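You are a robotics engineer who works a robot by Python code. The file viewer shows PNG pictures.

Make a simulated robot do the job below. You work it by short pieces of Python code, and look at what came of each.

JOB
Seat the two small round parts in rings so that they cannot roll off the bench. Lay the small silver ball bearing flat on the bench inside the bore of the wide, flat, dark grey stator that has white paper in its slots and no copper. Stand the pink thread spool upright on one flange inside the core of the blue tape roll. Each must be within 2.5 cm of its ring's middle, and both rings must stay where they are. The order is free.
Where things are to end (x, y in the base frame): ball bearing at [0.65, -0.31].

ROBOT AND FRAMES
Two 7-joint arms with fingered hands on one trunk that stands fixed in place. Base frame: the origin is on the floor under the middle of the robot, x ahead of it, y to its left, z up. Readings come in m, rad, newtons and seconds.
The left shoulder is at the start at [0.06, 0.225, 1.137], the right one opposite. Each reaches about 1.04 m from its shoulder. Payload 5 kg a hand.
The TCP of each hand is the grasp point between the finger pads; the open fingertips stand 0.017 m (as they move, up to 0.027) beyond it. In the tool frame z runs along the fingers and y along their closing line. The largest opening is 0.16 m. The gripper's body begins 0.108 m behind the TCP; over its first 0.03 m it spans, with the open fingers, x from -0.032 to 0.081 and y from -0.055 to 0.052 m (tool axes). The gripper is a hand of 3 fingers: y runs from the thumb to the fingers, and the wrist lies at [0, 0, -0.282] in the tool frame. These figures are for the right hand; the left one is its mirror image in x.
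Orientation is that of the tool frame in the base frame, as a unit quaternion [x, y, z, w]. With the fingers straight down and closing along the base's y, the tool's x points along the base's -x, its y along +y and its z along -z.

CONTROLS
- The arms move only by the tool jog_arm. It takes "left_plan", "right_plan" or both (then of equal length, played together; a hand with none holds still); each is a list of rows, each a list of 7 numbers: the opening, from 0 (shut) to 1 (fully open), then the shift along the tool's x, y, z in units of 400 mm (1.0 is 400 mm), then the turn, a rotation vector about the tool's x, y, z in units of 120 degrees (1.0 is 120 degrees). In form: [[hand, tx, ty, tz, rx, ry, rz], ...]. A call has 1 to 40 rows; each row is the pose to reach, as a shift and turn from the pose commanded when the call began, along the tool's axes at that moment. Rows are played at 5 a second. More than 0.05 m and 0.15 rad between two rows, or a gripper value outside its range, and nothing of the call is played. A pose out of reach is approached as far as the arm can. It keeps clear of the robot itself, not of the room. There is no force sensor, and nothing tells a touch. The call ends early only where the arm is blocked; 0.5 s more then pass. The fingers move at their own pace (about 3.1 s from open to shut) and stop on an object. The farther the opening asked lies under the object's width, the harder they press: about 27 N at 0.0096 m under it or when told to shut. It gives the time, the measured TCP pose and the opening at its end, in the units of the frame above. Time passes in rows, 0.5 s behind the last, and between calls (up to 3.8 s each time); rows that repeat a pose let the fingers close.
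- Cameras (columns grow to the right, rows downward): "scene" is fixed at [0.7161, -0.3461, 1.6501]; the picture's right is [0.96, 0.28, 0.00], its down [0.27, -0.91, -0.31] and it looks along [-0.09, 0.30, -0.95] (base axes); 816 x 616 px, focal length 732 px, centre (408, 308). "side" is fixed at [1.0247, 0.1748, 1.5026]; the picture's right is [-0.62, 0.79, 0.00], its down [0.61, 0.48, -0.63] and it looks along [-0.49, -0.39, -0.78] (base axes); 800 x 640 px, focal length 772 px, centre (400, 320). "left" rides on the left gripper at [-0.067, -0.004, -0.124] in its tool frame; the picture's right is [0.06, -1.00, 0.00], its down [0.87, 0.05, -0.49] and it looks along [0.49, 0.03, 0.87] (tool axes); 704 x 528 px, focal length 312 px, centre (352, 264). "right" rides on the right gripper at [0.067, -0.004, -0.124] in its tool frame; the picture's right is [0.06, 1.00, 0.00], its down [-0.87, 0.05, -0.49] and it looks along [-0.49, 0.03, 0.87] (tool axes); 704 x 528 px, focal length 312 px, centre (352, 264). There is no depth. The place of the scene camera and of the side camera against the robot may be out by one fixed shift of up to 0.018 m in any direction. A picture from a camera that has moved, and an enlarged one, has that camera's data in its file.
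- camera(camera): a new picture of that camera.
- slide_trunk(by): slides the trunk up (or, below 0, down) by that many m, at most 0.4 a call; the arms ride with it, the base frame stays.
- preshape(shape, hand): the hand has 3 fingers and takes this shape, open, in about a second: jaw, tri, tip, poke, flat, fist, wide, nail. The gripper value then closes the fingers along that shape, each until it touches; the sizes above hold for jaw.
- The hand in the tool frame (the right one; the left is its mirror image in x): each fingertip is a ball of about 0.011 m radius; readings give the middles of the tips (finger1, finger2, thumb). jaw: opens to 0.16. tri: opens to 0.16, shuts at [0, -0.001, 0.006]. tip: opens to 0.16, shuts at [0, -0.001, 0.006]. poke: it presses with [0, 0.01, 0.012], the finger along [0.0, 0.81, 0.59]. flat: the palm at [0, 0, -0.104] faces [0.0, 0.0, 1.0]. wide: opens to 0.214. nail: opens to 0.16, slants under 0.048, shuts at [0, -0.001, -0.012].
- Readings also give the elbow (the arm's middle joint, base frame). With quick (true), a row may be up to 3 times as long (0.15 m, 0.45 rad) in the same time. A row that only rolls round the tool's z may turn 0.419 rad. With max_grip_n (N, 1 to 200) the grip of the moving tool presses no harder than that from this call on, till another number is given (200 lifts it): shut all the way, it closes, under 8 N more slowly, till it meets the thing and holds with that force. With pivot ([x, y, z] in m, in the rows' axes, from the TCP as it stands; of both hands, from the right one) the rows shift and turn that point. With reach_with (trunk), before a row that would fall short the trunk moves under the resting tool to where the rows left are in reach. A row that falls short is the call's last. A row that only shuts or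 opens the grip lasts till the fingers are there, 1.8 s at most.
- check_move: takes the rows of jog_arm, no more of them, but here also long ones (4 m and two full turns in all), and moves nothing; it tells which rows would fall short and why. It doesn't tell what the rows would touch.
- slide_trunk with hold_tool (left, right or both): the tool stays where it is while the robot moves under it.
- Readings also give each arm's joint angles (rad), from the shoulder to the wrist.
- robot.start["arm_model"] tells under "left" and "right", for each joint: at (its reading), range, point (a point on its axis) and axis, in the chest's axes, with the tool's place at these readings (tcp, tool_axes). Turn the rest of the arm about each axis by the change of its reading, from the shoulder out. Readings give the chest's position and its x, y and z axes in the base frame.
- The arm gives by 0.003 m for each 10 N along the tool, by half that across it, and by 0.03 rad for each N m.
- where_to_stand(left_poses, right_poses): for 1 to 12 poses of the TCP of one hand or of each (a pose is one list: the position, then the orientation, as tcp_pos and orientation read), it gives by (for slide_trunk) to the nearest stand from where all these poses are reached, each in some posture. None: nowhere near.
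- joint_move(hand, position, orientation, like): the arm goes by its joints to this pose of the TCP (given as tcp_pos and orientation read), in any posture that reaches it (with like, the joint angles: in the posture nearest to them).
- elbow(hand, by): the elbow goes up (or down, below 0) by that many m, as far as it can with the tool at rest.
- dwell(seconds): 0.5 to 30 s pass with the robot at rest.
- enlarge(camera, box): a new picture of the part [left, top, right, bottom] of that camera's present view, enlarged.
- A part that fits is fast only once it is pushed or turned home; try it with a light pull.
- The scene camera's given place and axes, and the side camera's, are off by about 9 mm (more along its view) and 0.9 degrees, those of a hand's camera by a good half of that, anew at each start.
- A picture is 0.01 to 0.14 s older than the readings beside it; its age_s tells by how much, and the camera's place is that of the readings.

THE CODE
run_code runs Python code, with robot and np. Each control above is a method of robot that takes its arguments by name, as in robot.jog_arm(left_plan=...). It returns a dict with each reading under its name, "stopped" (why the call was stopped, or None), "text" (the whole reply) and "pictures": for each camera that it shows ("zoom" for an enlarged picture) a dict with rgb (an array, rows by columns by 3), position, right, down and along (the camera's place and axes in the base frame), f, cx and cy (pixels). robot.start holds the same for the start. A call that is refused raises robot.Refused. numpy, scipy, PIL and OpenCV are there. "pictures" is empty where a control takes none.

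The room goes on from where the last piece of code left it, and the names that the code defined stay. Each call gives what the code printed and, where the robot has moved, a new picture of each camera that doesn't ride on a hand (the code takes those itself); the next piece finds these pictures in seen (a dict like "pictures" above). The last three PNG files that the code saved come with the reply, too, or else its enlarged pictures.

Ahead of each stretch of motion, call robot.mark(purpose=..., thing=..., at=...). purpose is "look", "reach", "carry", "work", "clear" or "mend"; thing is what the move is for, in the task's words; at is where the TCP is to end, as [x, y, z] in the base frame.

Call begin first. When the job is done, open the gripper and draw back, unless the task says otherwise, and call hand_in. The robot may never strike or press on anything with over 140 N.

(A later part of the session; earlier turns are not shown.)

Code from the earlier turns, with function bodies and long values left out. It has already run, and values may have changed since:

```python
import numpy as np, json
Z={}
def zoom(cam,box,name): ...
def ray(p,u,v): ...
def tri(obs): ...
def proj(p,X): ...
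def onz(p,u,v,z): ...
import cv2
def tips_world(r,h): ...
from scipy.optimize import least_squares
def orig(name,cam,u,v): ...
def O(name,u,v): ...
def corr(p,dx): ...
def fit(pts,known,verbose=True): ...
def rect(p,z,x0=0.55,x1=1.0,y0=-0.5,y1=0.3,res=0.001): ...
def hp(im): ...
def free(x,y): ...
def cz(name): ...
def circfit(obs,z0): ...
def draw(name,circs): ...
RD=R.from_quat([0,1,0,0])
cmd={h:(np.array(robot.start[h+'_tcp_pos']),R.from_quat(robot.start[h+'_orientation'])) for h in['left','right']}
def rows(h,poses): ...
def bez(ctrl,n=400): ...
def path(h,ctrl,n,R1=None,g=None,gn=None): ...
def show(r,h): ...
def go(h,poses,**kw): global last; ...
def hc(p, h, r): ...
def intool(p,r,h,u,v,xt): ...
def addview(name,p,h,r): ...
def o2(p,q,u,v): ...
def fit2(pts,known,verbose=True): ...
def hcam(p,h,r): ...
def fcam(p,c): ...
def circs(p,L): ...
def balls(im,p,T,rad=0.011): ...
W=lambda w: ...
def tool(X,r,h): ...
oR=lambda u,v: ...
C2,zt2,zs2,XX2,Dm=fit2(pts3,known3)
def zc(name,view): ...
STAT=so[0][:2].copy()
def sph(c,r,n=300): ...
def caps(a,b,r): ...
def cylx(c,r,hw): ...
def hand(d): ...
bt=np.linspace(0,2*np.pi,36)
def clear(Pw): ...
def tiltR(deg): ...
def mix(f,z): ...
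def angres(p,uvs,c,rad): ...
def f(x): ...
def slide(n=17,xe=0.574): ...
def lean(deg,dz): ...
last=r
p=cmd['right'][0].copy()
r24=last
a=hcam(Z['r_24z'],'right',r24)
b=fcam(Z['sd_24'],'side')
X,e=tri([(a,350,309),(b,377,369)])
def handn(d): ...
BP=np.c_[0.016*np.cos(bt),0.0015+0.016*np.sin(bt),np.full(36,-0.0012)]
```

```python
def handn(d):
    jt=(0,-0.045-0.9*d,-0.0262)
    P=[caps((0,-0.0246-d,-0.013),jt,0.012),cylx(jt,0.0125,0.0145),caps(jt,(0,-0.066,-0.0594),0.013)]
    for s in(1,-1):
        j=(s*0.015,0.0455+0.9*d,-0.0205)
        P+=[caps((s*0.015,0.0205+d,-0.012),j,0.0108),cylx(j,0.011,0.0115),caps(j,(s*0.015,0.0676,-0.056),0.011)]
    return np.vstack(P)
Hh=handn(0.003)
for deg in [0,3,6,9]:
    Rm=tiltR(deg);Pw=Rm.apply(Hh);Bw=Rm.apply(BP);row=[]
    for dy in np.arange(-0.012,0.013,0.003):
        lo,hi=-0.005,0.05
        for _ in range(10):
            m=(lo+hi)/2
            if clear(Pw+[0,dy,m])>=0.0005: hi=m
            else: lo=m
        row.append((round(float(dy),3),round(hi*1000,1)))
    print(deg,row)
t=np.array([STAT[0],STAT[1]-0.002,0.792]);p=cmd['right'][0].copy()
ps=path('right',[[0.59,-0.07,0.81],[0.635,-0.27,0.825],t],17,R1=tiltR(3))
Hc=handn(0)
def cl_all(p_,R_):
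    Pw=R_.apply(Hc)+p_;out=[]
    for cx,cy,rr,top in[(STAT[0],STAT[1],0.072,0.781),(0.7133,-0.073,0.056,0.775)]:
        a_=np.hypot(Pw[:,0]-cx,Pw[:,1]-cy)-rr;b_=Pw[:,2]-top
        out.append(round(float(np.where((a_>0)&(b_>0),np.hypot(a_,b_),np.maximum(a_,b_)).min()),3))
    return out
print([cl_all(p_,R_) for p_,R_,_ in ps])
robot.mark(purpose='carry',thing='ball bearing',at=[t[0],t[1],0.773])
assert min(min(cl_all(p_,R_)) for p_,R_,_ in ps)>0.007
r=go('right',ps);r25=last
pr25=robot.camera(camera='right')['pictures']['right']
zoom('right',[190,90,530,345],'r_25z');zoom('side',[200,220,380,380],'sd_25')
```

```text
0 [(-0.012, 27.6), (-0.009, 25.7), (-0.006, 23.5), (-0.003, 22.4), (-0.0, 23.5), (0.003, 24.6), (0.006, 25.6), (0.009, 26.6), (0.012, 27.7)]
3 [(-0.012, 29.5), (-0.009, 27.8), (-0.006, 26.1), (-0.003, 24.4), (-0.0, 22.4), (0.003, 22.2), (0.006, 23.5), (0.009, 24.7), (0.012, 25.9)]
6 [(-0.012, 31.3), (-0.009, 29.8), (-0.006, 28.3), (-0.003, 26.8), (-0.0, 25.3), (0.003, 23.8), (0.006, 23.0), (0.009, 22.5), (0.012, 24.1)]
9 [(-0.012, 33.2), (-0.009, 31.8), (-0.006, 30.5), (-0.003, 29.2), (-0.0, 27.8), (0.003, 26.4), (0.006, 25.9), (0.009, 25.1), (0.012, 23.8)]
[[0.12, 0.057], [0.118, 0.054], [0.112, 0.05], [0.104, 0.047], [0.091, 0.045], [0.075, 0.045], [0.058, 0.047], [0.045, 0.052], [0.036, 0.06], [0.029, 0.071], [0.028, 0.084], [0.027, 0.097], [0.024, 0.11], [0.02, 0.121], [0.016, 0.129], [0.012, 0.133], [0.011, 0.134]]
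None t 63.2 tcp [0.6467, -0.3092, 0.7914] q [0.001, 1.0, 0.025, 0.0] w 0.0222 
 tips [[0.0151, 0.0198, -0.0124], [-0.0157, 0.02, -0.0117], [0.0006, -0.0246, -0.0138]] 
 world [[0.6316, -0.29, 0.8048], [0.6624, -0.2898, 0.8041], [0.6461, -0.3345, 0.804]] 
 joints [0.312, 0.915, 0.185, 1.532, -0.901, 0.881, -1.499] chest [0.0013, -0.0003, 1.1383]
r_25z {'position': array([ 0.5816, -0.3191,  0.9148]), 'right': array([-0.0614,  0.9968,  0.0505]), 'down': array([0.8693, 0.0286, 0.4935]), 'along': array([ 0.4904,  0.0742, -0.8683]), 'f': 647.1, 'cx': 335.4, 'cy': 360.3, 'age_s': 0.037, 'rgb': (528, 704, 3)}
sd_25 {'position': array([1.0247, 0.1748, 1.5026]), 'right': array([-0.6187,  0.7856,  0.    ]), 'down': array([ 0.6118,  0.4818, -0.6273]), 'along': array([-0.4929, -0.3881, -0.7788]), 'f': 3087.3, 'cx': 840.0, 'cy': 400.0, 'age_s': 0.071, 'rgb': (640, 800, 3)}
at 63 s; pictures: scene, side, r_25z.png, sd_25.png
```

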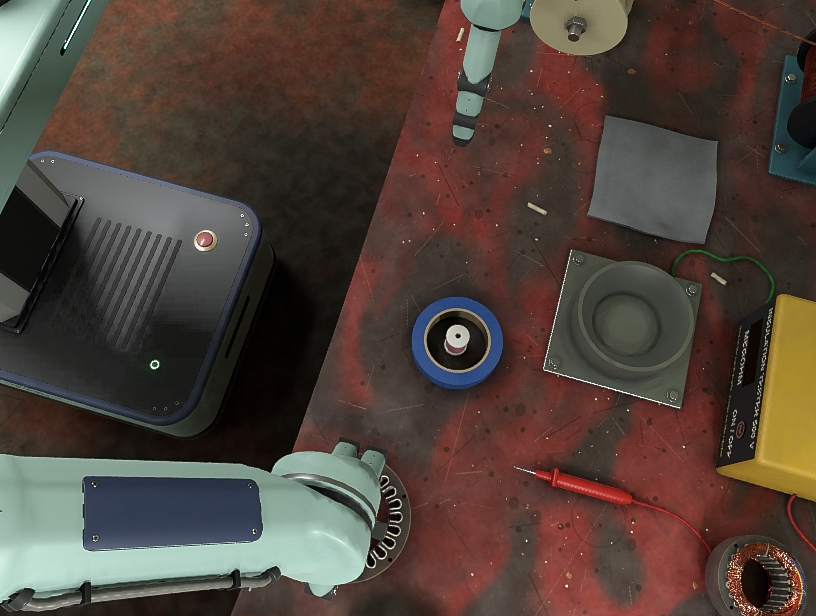

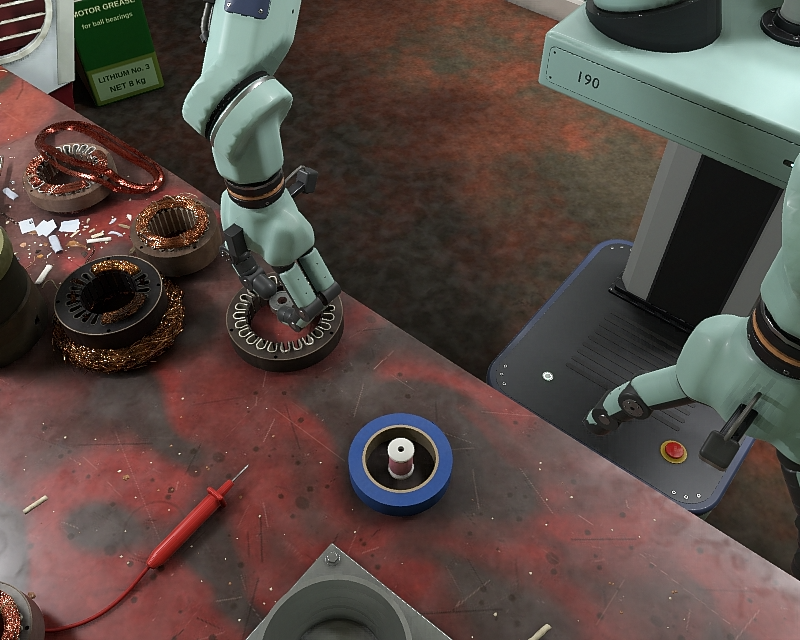

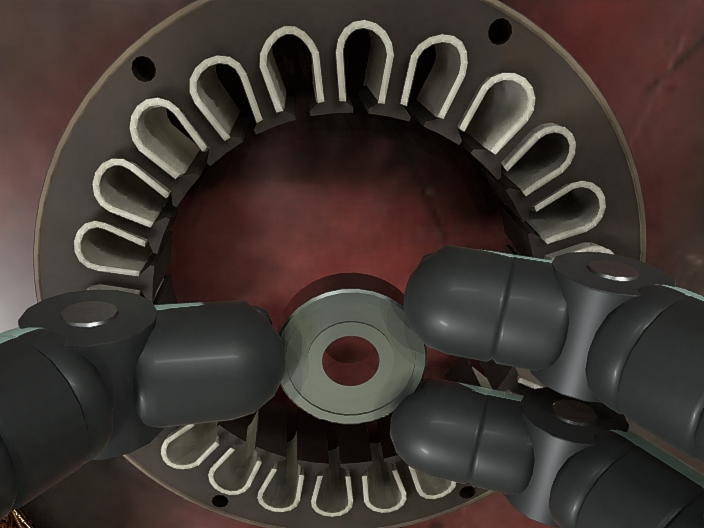

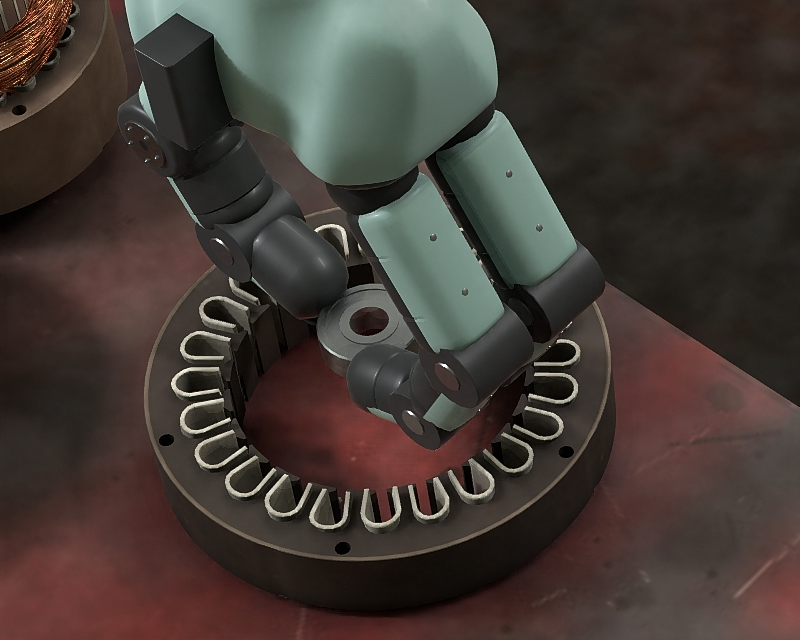

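```python
a0=hcam(Z['r_25z'],'right',r25)
hs={'hD':(144,69),'hE':(500,32),'hC':(220,501),'hB':(467,492)}
s=least_squares(lambda x:np.concatenate([proj(corr(a0,np.r_[x,0,0,0]),XX2[k])-np.array(v) for k,v in hs.items()]),[0,0,0],x_scale=1e-3)
a=corr(a0,np.r_[s.x,0,0,0]);b=fcam(Z['sd_25'],'side')
X,e=tri([(a,350.5,360),(b,369,321)]);print(s.x.round(4),s.fun.round(1),'bearing top',X.round(4),e,'cmd',cmd['right'][0])
p,R1=cmd['right'];p=p.copy()
want=np.array([STAT[0],STAT[1]+0.0025,0.7722+0.0102])   # bearing top at the lowest clear pose
t=p+(want-X);print('target',t)
t[2]=max(t[2],0.7715)
r=go('right',path('right',[[t[0],t[1],0.785],t],6));r26=last
zoom('right',[190,110,530,365],'r_26z');zoom('side',[210,240,360,380],'sd_26')
```

```text
[-0.0016 -0.0004  0.0002] [-0.4 -0.1  0.1  0.3  0.1 -0.3  0.3  0. ] bearing top [ 0.6472 -0.3088  0.8014] [0.0001, 0.0001] cmd [ 0.6476 -0.31    0.792 ]
target [ 0.6480088  -0.30668948  0.77301662]
None t 64.6 tcp [0.6483, -0.3067, 0.7754] q [0.001, 1.0, 0.023, 0.0] w 0.0221 
 tips [[0.0151, 0.0198, -0.0124], [-0.0157, 0.02, -0.0117], [0.0004, -0.0249, -0.0126]] 
 world [[0.6332, -0.2875, 0.7887], [0.664, -0.2873, 0.788], [0.6478, -0.3322, 0.7868]] 
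 joints [0.307, 0.944, 0.171, 1.525, -0.908, 0.852, -1.473] chest [0.001, -0.0001, 1.1385]
r_26z {'position': array([ 0.5805, -0.3153,  0.899 ]), 'right': array([-0.0602,  0.9972,  0.0438]), 'down': array([0.8672, 0.0306, 0.4971]), 'along': array([ 0.4943,  0.068 , -0.8666]), 'f': 647.1, 'cx': 335.4, 'cy': 318.9, 'age_s': 0.041, 'rgb': (528, 704, 3)}
sd_26 {'position': array([1.0247, 0.1748, 1.5026]), 'right': array([-0.6187,  0.7856,  0.    ]), 'down': array([ 0.6118,  0.4818, -0.6273]), 'along': array([-0.4929, -0.3881, -0.7788]), 'f': 3528.4, 'cx': 925.7, 'cy': 365.7, 'age_s': 0.075, 'rgb': (640, 800, 3)}
at 65 s; pictures: scene, side, r_26z.png, sd_26.png
```

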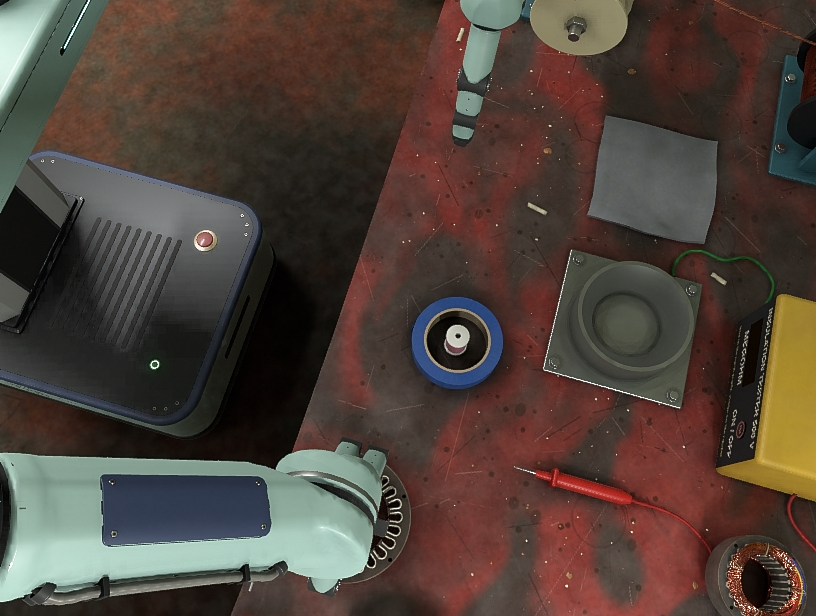

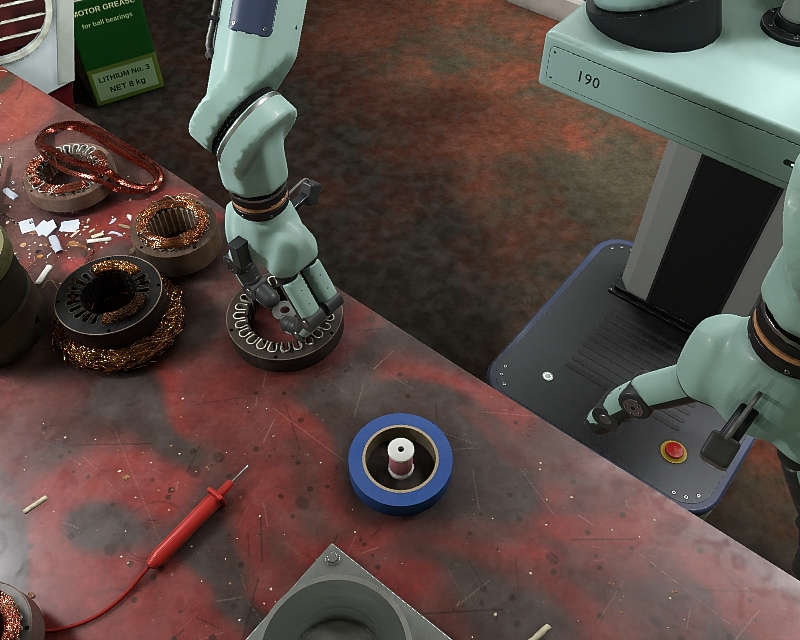

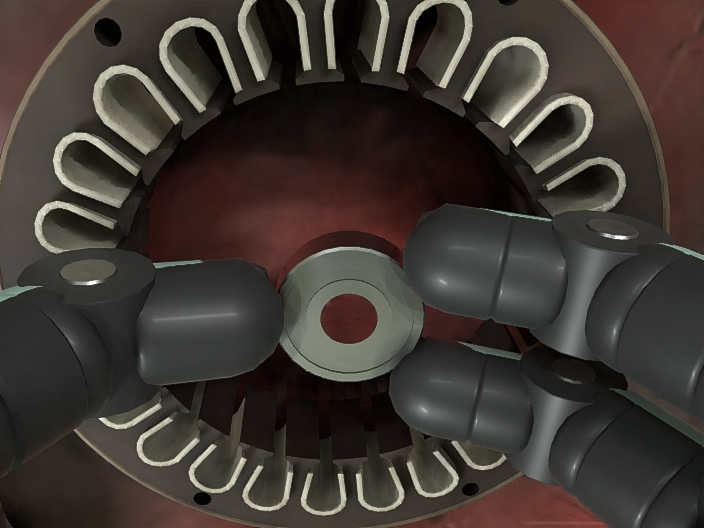

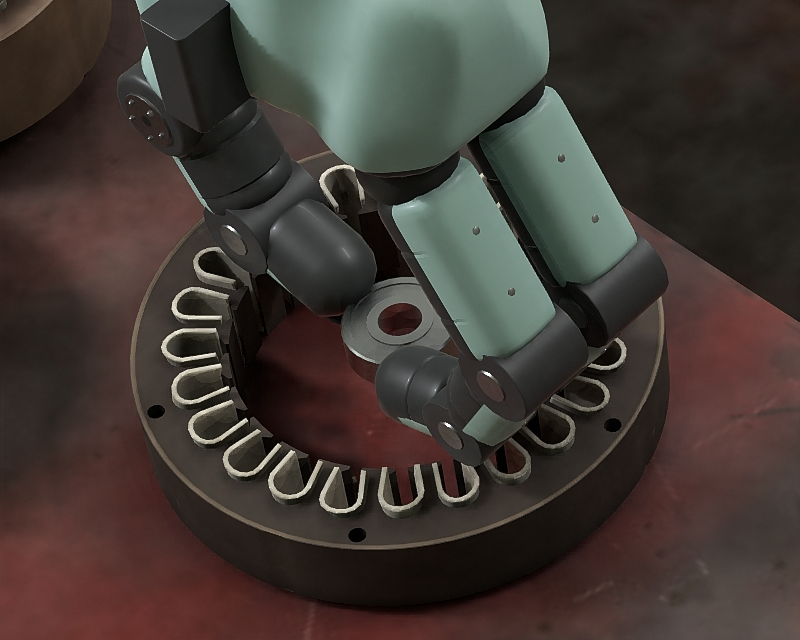

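```python
p,R1=cmd['right'];p=p.copy()
robot.mark(purpose='clear',thing='ball bearing',at=[p[0],p[1]+0.001,0.7775])
q=lambda z:np.array([p[0]-0.0003,p[1]+0.001,z])
r=go('right',[(q(0.7755),R1,0.0),(q(0.7765),R1,W(0.031)),(q(0.7775),R1,W(0.031))]);r27=last
zoom('right',[190,110,530,365],'r_27z');zoom('side',[210,240,360,380],'sd_27')
```

```text
None t 65.7 tcp [0.6479, -0.3056, 0.7777] q [0.001, 1.0, 0.024, 0.0] w 0.0268 
 tips [[0.0152, 0.0247, -0.0121], [-0.0147, 0.0239, -0.0116], [0.001, -0.0277, -0.0128]] 
 world [[0.6327, -0.2815, 0.791], [0.6626, -0.2823, 0.7904], [0.6468, -0.3339, 0.7892]] 
 joints [0.309, 0.939, 0.176, 1.529, -0.904, 0.855, -1.478] chest [0.0013, -0.0002, 1.1383]
r_27z {'position': array([ 0.5807, -0.3154,  0.901 ]), 'right': array([-0.0613,  0.9968,  0.05  ]), 'down': array([0.8692, 0.0287, 0.4937]), 'along': array([ 0.4906,  0.0737, -0.8683]), 'f': 647.1, 'cx': 335.4, 'cy': 318.9, 'age_s': 0.027, 'rgb': (528, 704, 3)}
sd_27 {'position': array([1.0247, 0.1748, 1.5026]), 'right': array([-0.6187,  0.7856,  0.    ]), 'down': array([ 0.6118,  0.4818, -0.6273]), 'along': array([-0.4929, -0.3881, -0.7788]), 'f': 3528.4, 'cx': 925.7, 'cy': 365.7, 'age_s': 0.061, 'rgb': (640, 800, 3)}
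at 66 s; pictures: scene, side, r_27z.png, sd_27.png
```

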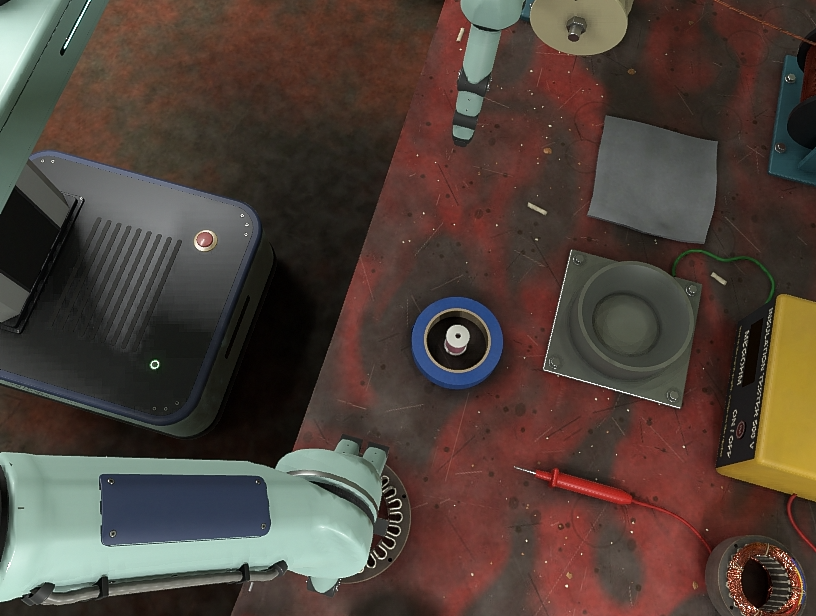

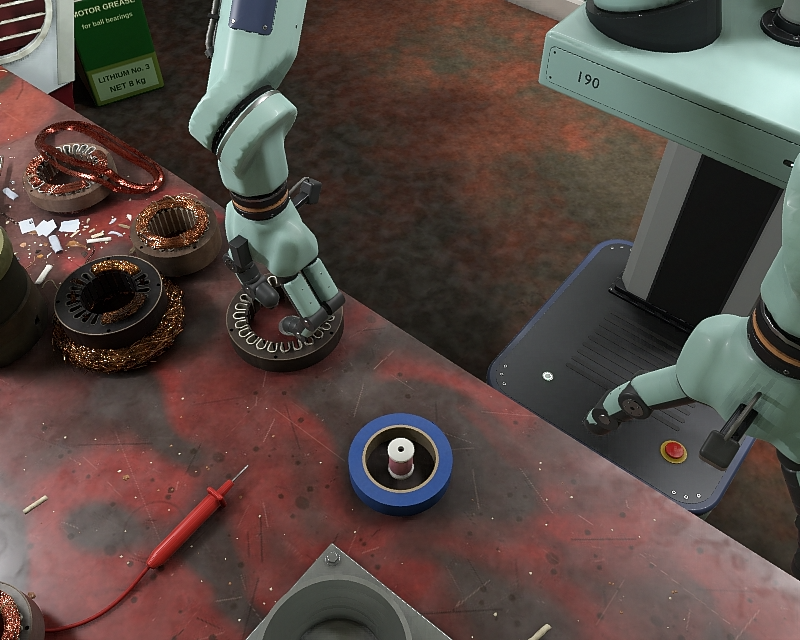

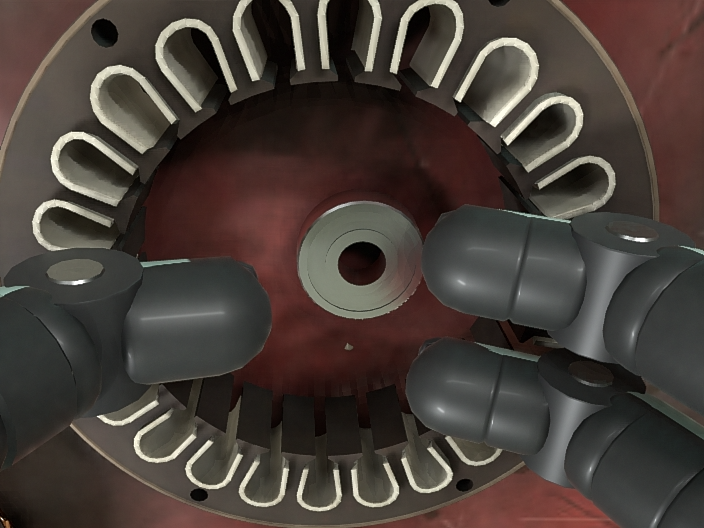

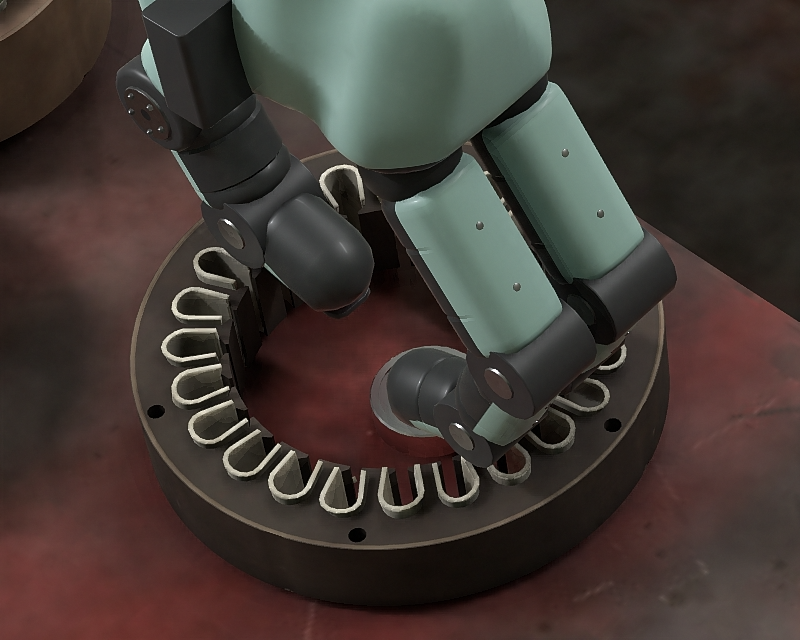

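```python
p=cmd['right'][0].copy();end=[0.53,-0.30,1.0]
robot.mark(purpose='clear',thing='ball bearing',at=end)
ps=path('right',[[p[0],p[1],0.90],[0.61,-0.303,0.98],end],15,R1=RD)
ps=[(a_,b_,W(0.031) if i<4 else min(1.0,W(0.031+0.013*(i-3)))) for i,(a_,b_,_) in enumerate(ps)]
print([round(float(x[0][2]),3) for x in ps])
r=go('right',ps)
```

```text
[0.781, 0.791, 0.806, 0.825, 0.848, 0.873, 0.898, 0.924, 0.947, 0.966, 0.981, 0.99, 0.996, 0.999, 1.0]
None t 69.2 tcp [0.528, -0.2981, 1.0007] q [0.001, 1.0, -0.001, -0.001] w 0.0934 
 tips [[0.0155, 0.0584, 0.0055], [-0.015, 0.0584, 0.006], [-0.0001, -0.0589, 0.0049]] 
 world [[0.5126, -0.2397, 0.9951], [0.5431, -0.2397, 0.9946], [0.528, -0.357, 0.9959]] 
 joints [0.232, 0.365, 0.232, 1.929, -0.845, 1.089, -1.529] chest [0.0012, -0.0002, 1.1383]
at 70 s; pictures: scene, side
```

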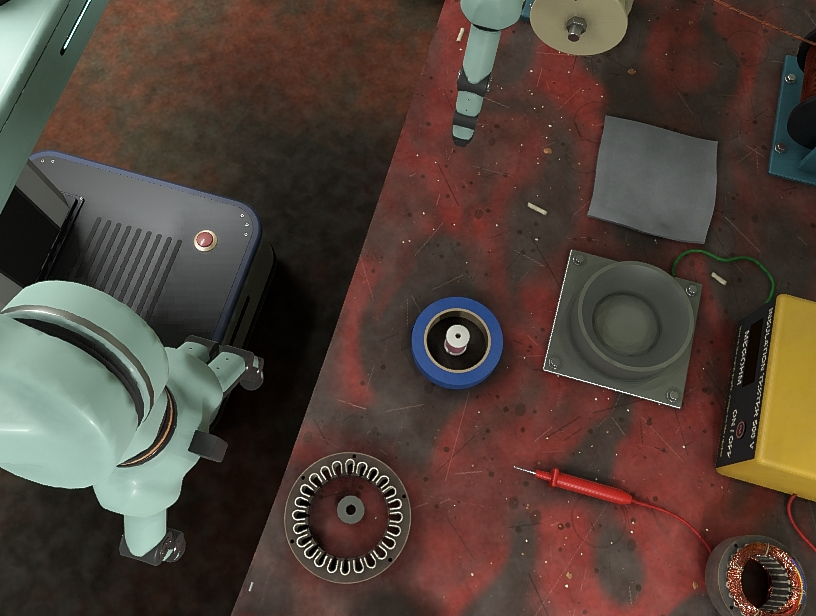

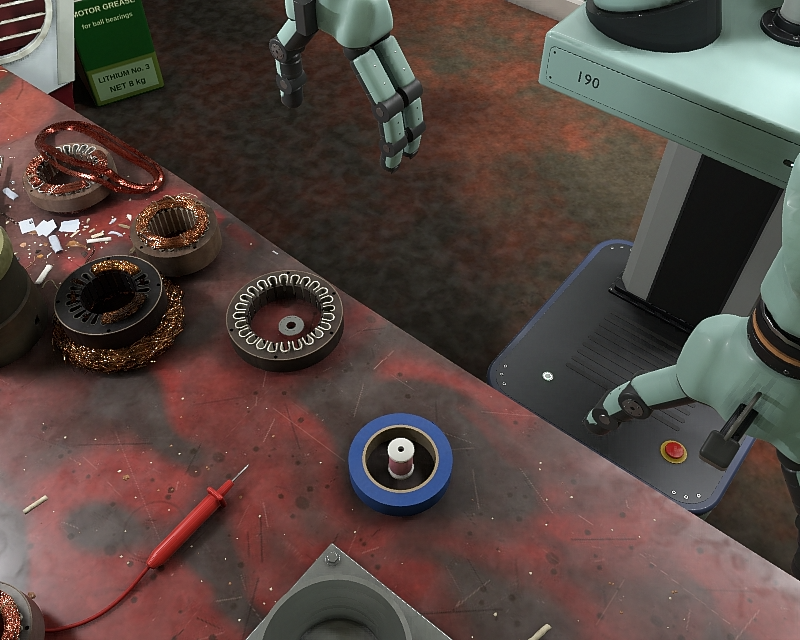

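```python
zoom('scene',[270,440,430,600],'sc_fin');zoom('side',[210,250,360,390],'sd_fin');zoom('side',[335,400,465,530],'sd_fint')
def shift(n0,n1,uv,w=14):
    g0=cv2.cvtColor(Z[n0]['rgb'],cv2.COLOR_RGB2GRAY).astype('f4');g1=cv2.cvtColor(Z[n1]['rgb'],cv2.COLOR_RGB2GRAY).astype('f4')
    u,v=uv;m=cv2.matchTemplate(g1[v-w-20:v+w+21,u-w-20:u+w+21],g0[v-w:v+w+1,u-w:u+w+1],cv2.TM_CCOEFF_NORMED)
    a_,b_=np.unravel_index(m.argmax(),m.shape);return int(b_-20),int(a_-20)
print('stator hole shifts px (0.3 mm/px)',[shift('sc_stator','sc_fin',uv) for uv in[(424,62),(616,217),(562,461),(185,390),(228,145)]])
pc=fcam(Z['sc_fin'],'scene');g=cv2.cvtColor(pc['rgb'],cv2.COLOR_RGB2GRAY)
u0,v0=((np.array([350.5,509.5])-[408,308])/732.2*pc['f']+[pc['cx'],pc['cy']]).astype(int)
ys,xs=np.nonzero(g[v0-28:v0+29,u0-28:u0+29]<45);uc,vc=xs.mean()+u0-28+.5,ys.mean()+v0-28+.5
X=onz(pc,uc,vc,0.760);print('bearing',X.round(4),'off stator mm',1000*np.linalg.norm(X[:2]-STAT).round(4),'off goal mm',1000*np.linalg.norm(X[:2]-[0.65,-0.31]).round(4))
print('side predicts',proj(fcam(Z['sd_fin'],'side'),X).round(1))
tp=circfit({'sc_6':[(170,299),(638,304),(399,76),(409,528)],'sd_6':[(146,291),(659,291),(403,65),(403,522)]},0.775);print('tape',tp,'spool',XX2['spool2'].round(4))
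```

```text
sc_fin {'position': array([ 0.7161, -0.3461,  1.6501]), 'right': array([0.9599, 0.2804, 0.    ]), 'down': array([ 0.2661, -0.911 , -0.3149]), 'along': array([-0.0883,  0.3023, -0.9491]), 'f': 2818.9, 'cx': 631.3, 'cy': -508.2, 'age_s': 0.077, 'rgb': (616, 816, 3)}
sd_fin {'position': array([1.0247, 0.1748, 1.5026]), 'right': array([-0.6187,  0.7856,  0.    ]), 'down': array([ 0.6118,  0.4818, -0.6273]), 'along': array([-0.4929, -0.3881, -0.7788]), 'f': 3528.4, 'cx': 925.7, 'cy': 320.0, 'age_s': 0.065, 'rgb': (640, 800, 3)}
sd_fint {'position': array([1.0247, 0.1748, 1.5026]), 'right': array([-0.6187,  0.7856,  0.    ]), 'down': array([ 0.6118,  0.4818, -0.6273]), 'along': array([-0.4929, -0.3881, -0.7788]), 'f': 3799.8, 'cx': 400.0, 'cy': -393.8, 'age_s': 0.065, 'rgb': (640, 800, 3)}
stator hole shifts px (0.3 mm/px) [(0, 0), (0, 0), (0, 0), (0, 0), (0, 0)]
bearing [ 0.6476 -0.3001  0.76  ] off stator mm 7.9 off goal mm 10.200000000000001
side predicts [427.5 344. ]
tape (array([ 0.7137, -0.0729,  0.775 ,  0.0559]), np.float64(0.05)) spool [ 0.7132 -0.0727  0.7932]
at 70 s; pictures: sc_fin.png, sd_fin.png, sd_fint.png
```

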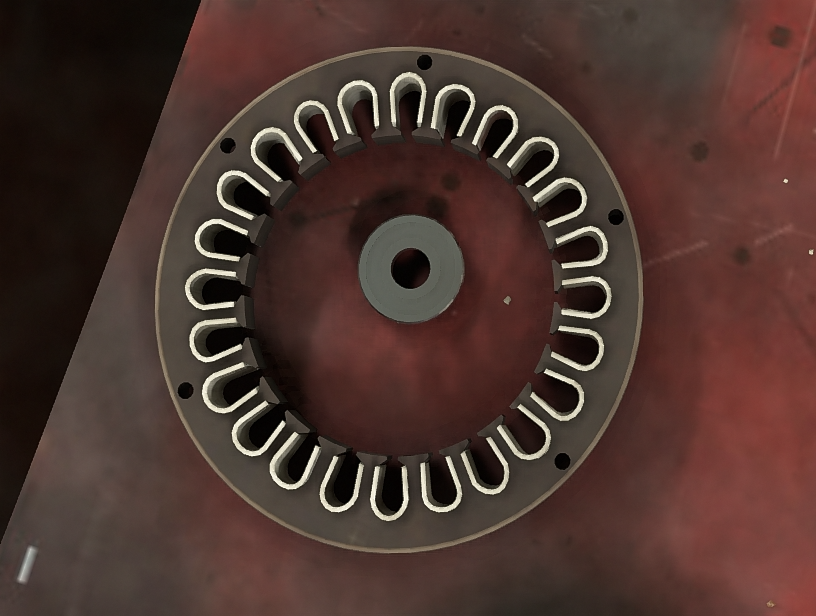

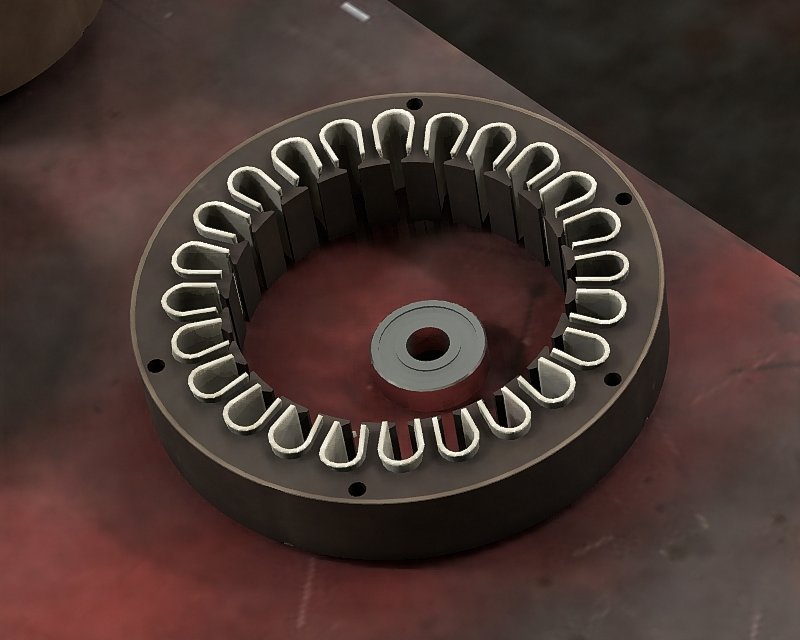

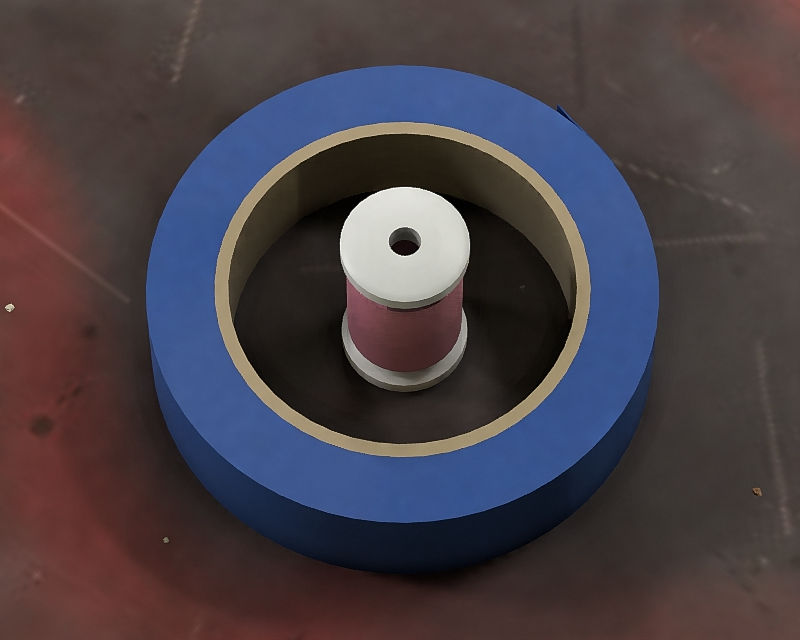

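Request:
hand_in()

```text
Handed in.
```

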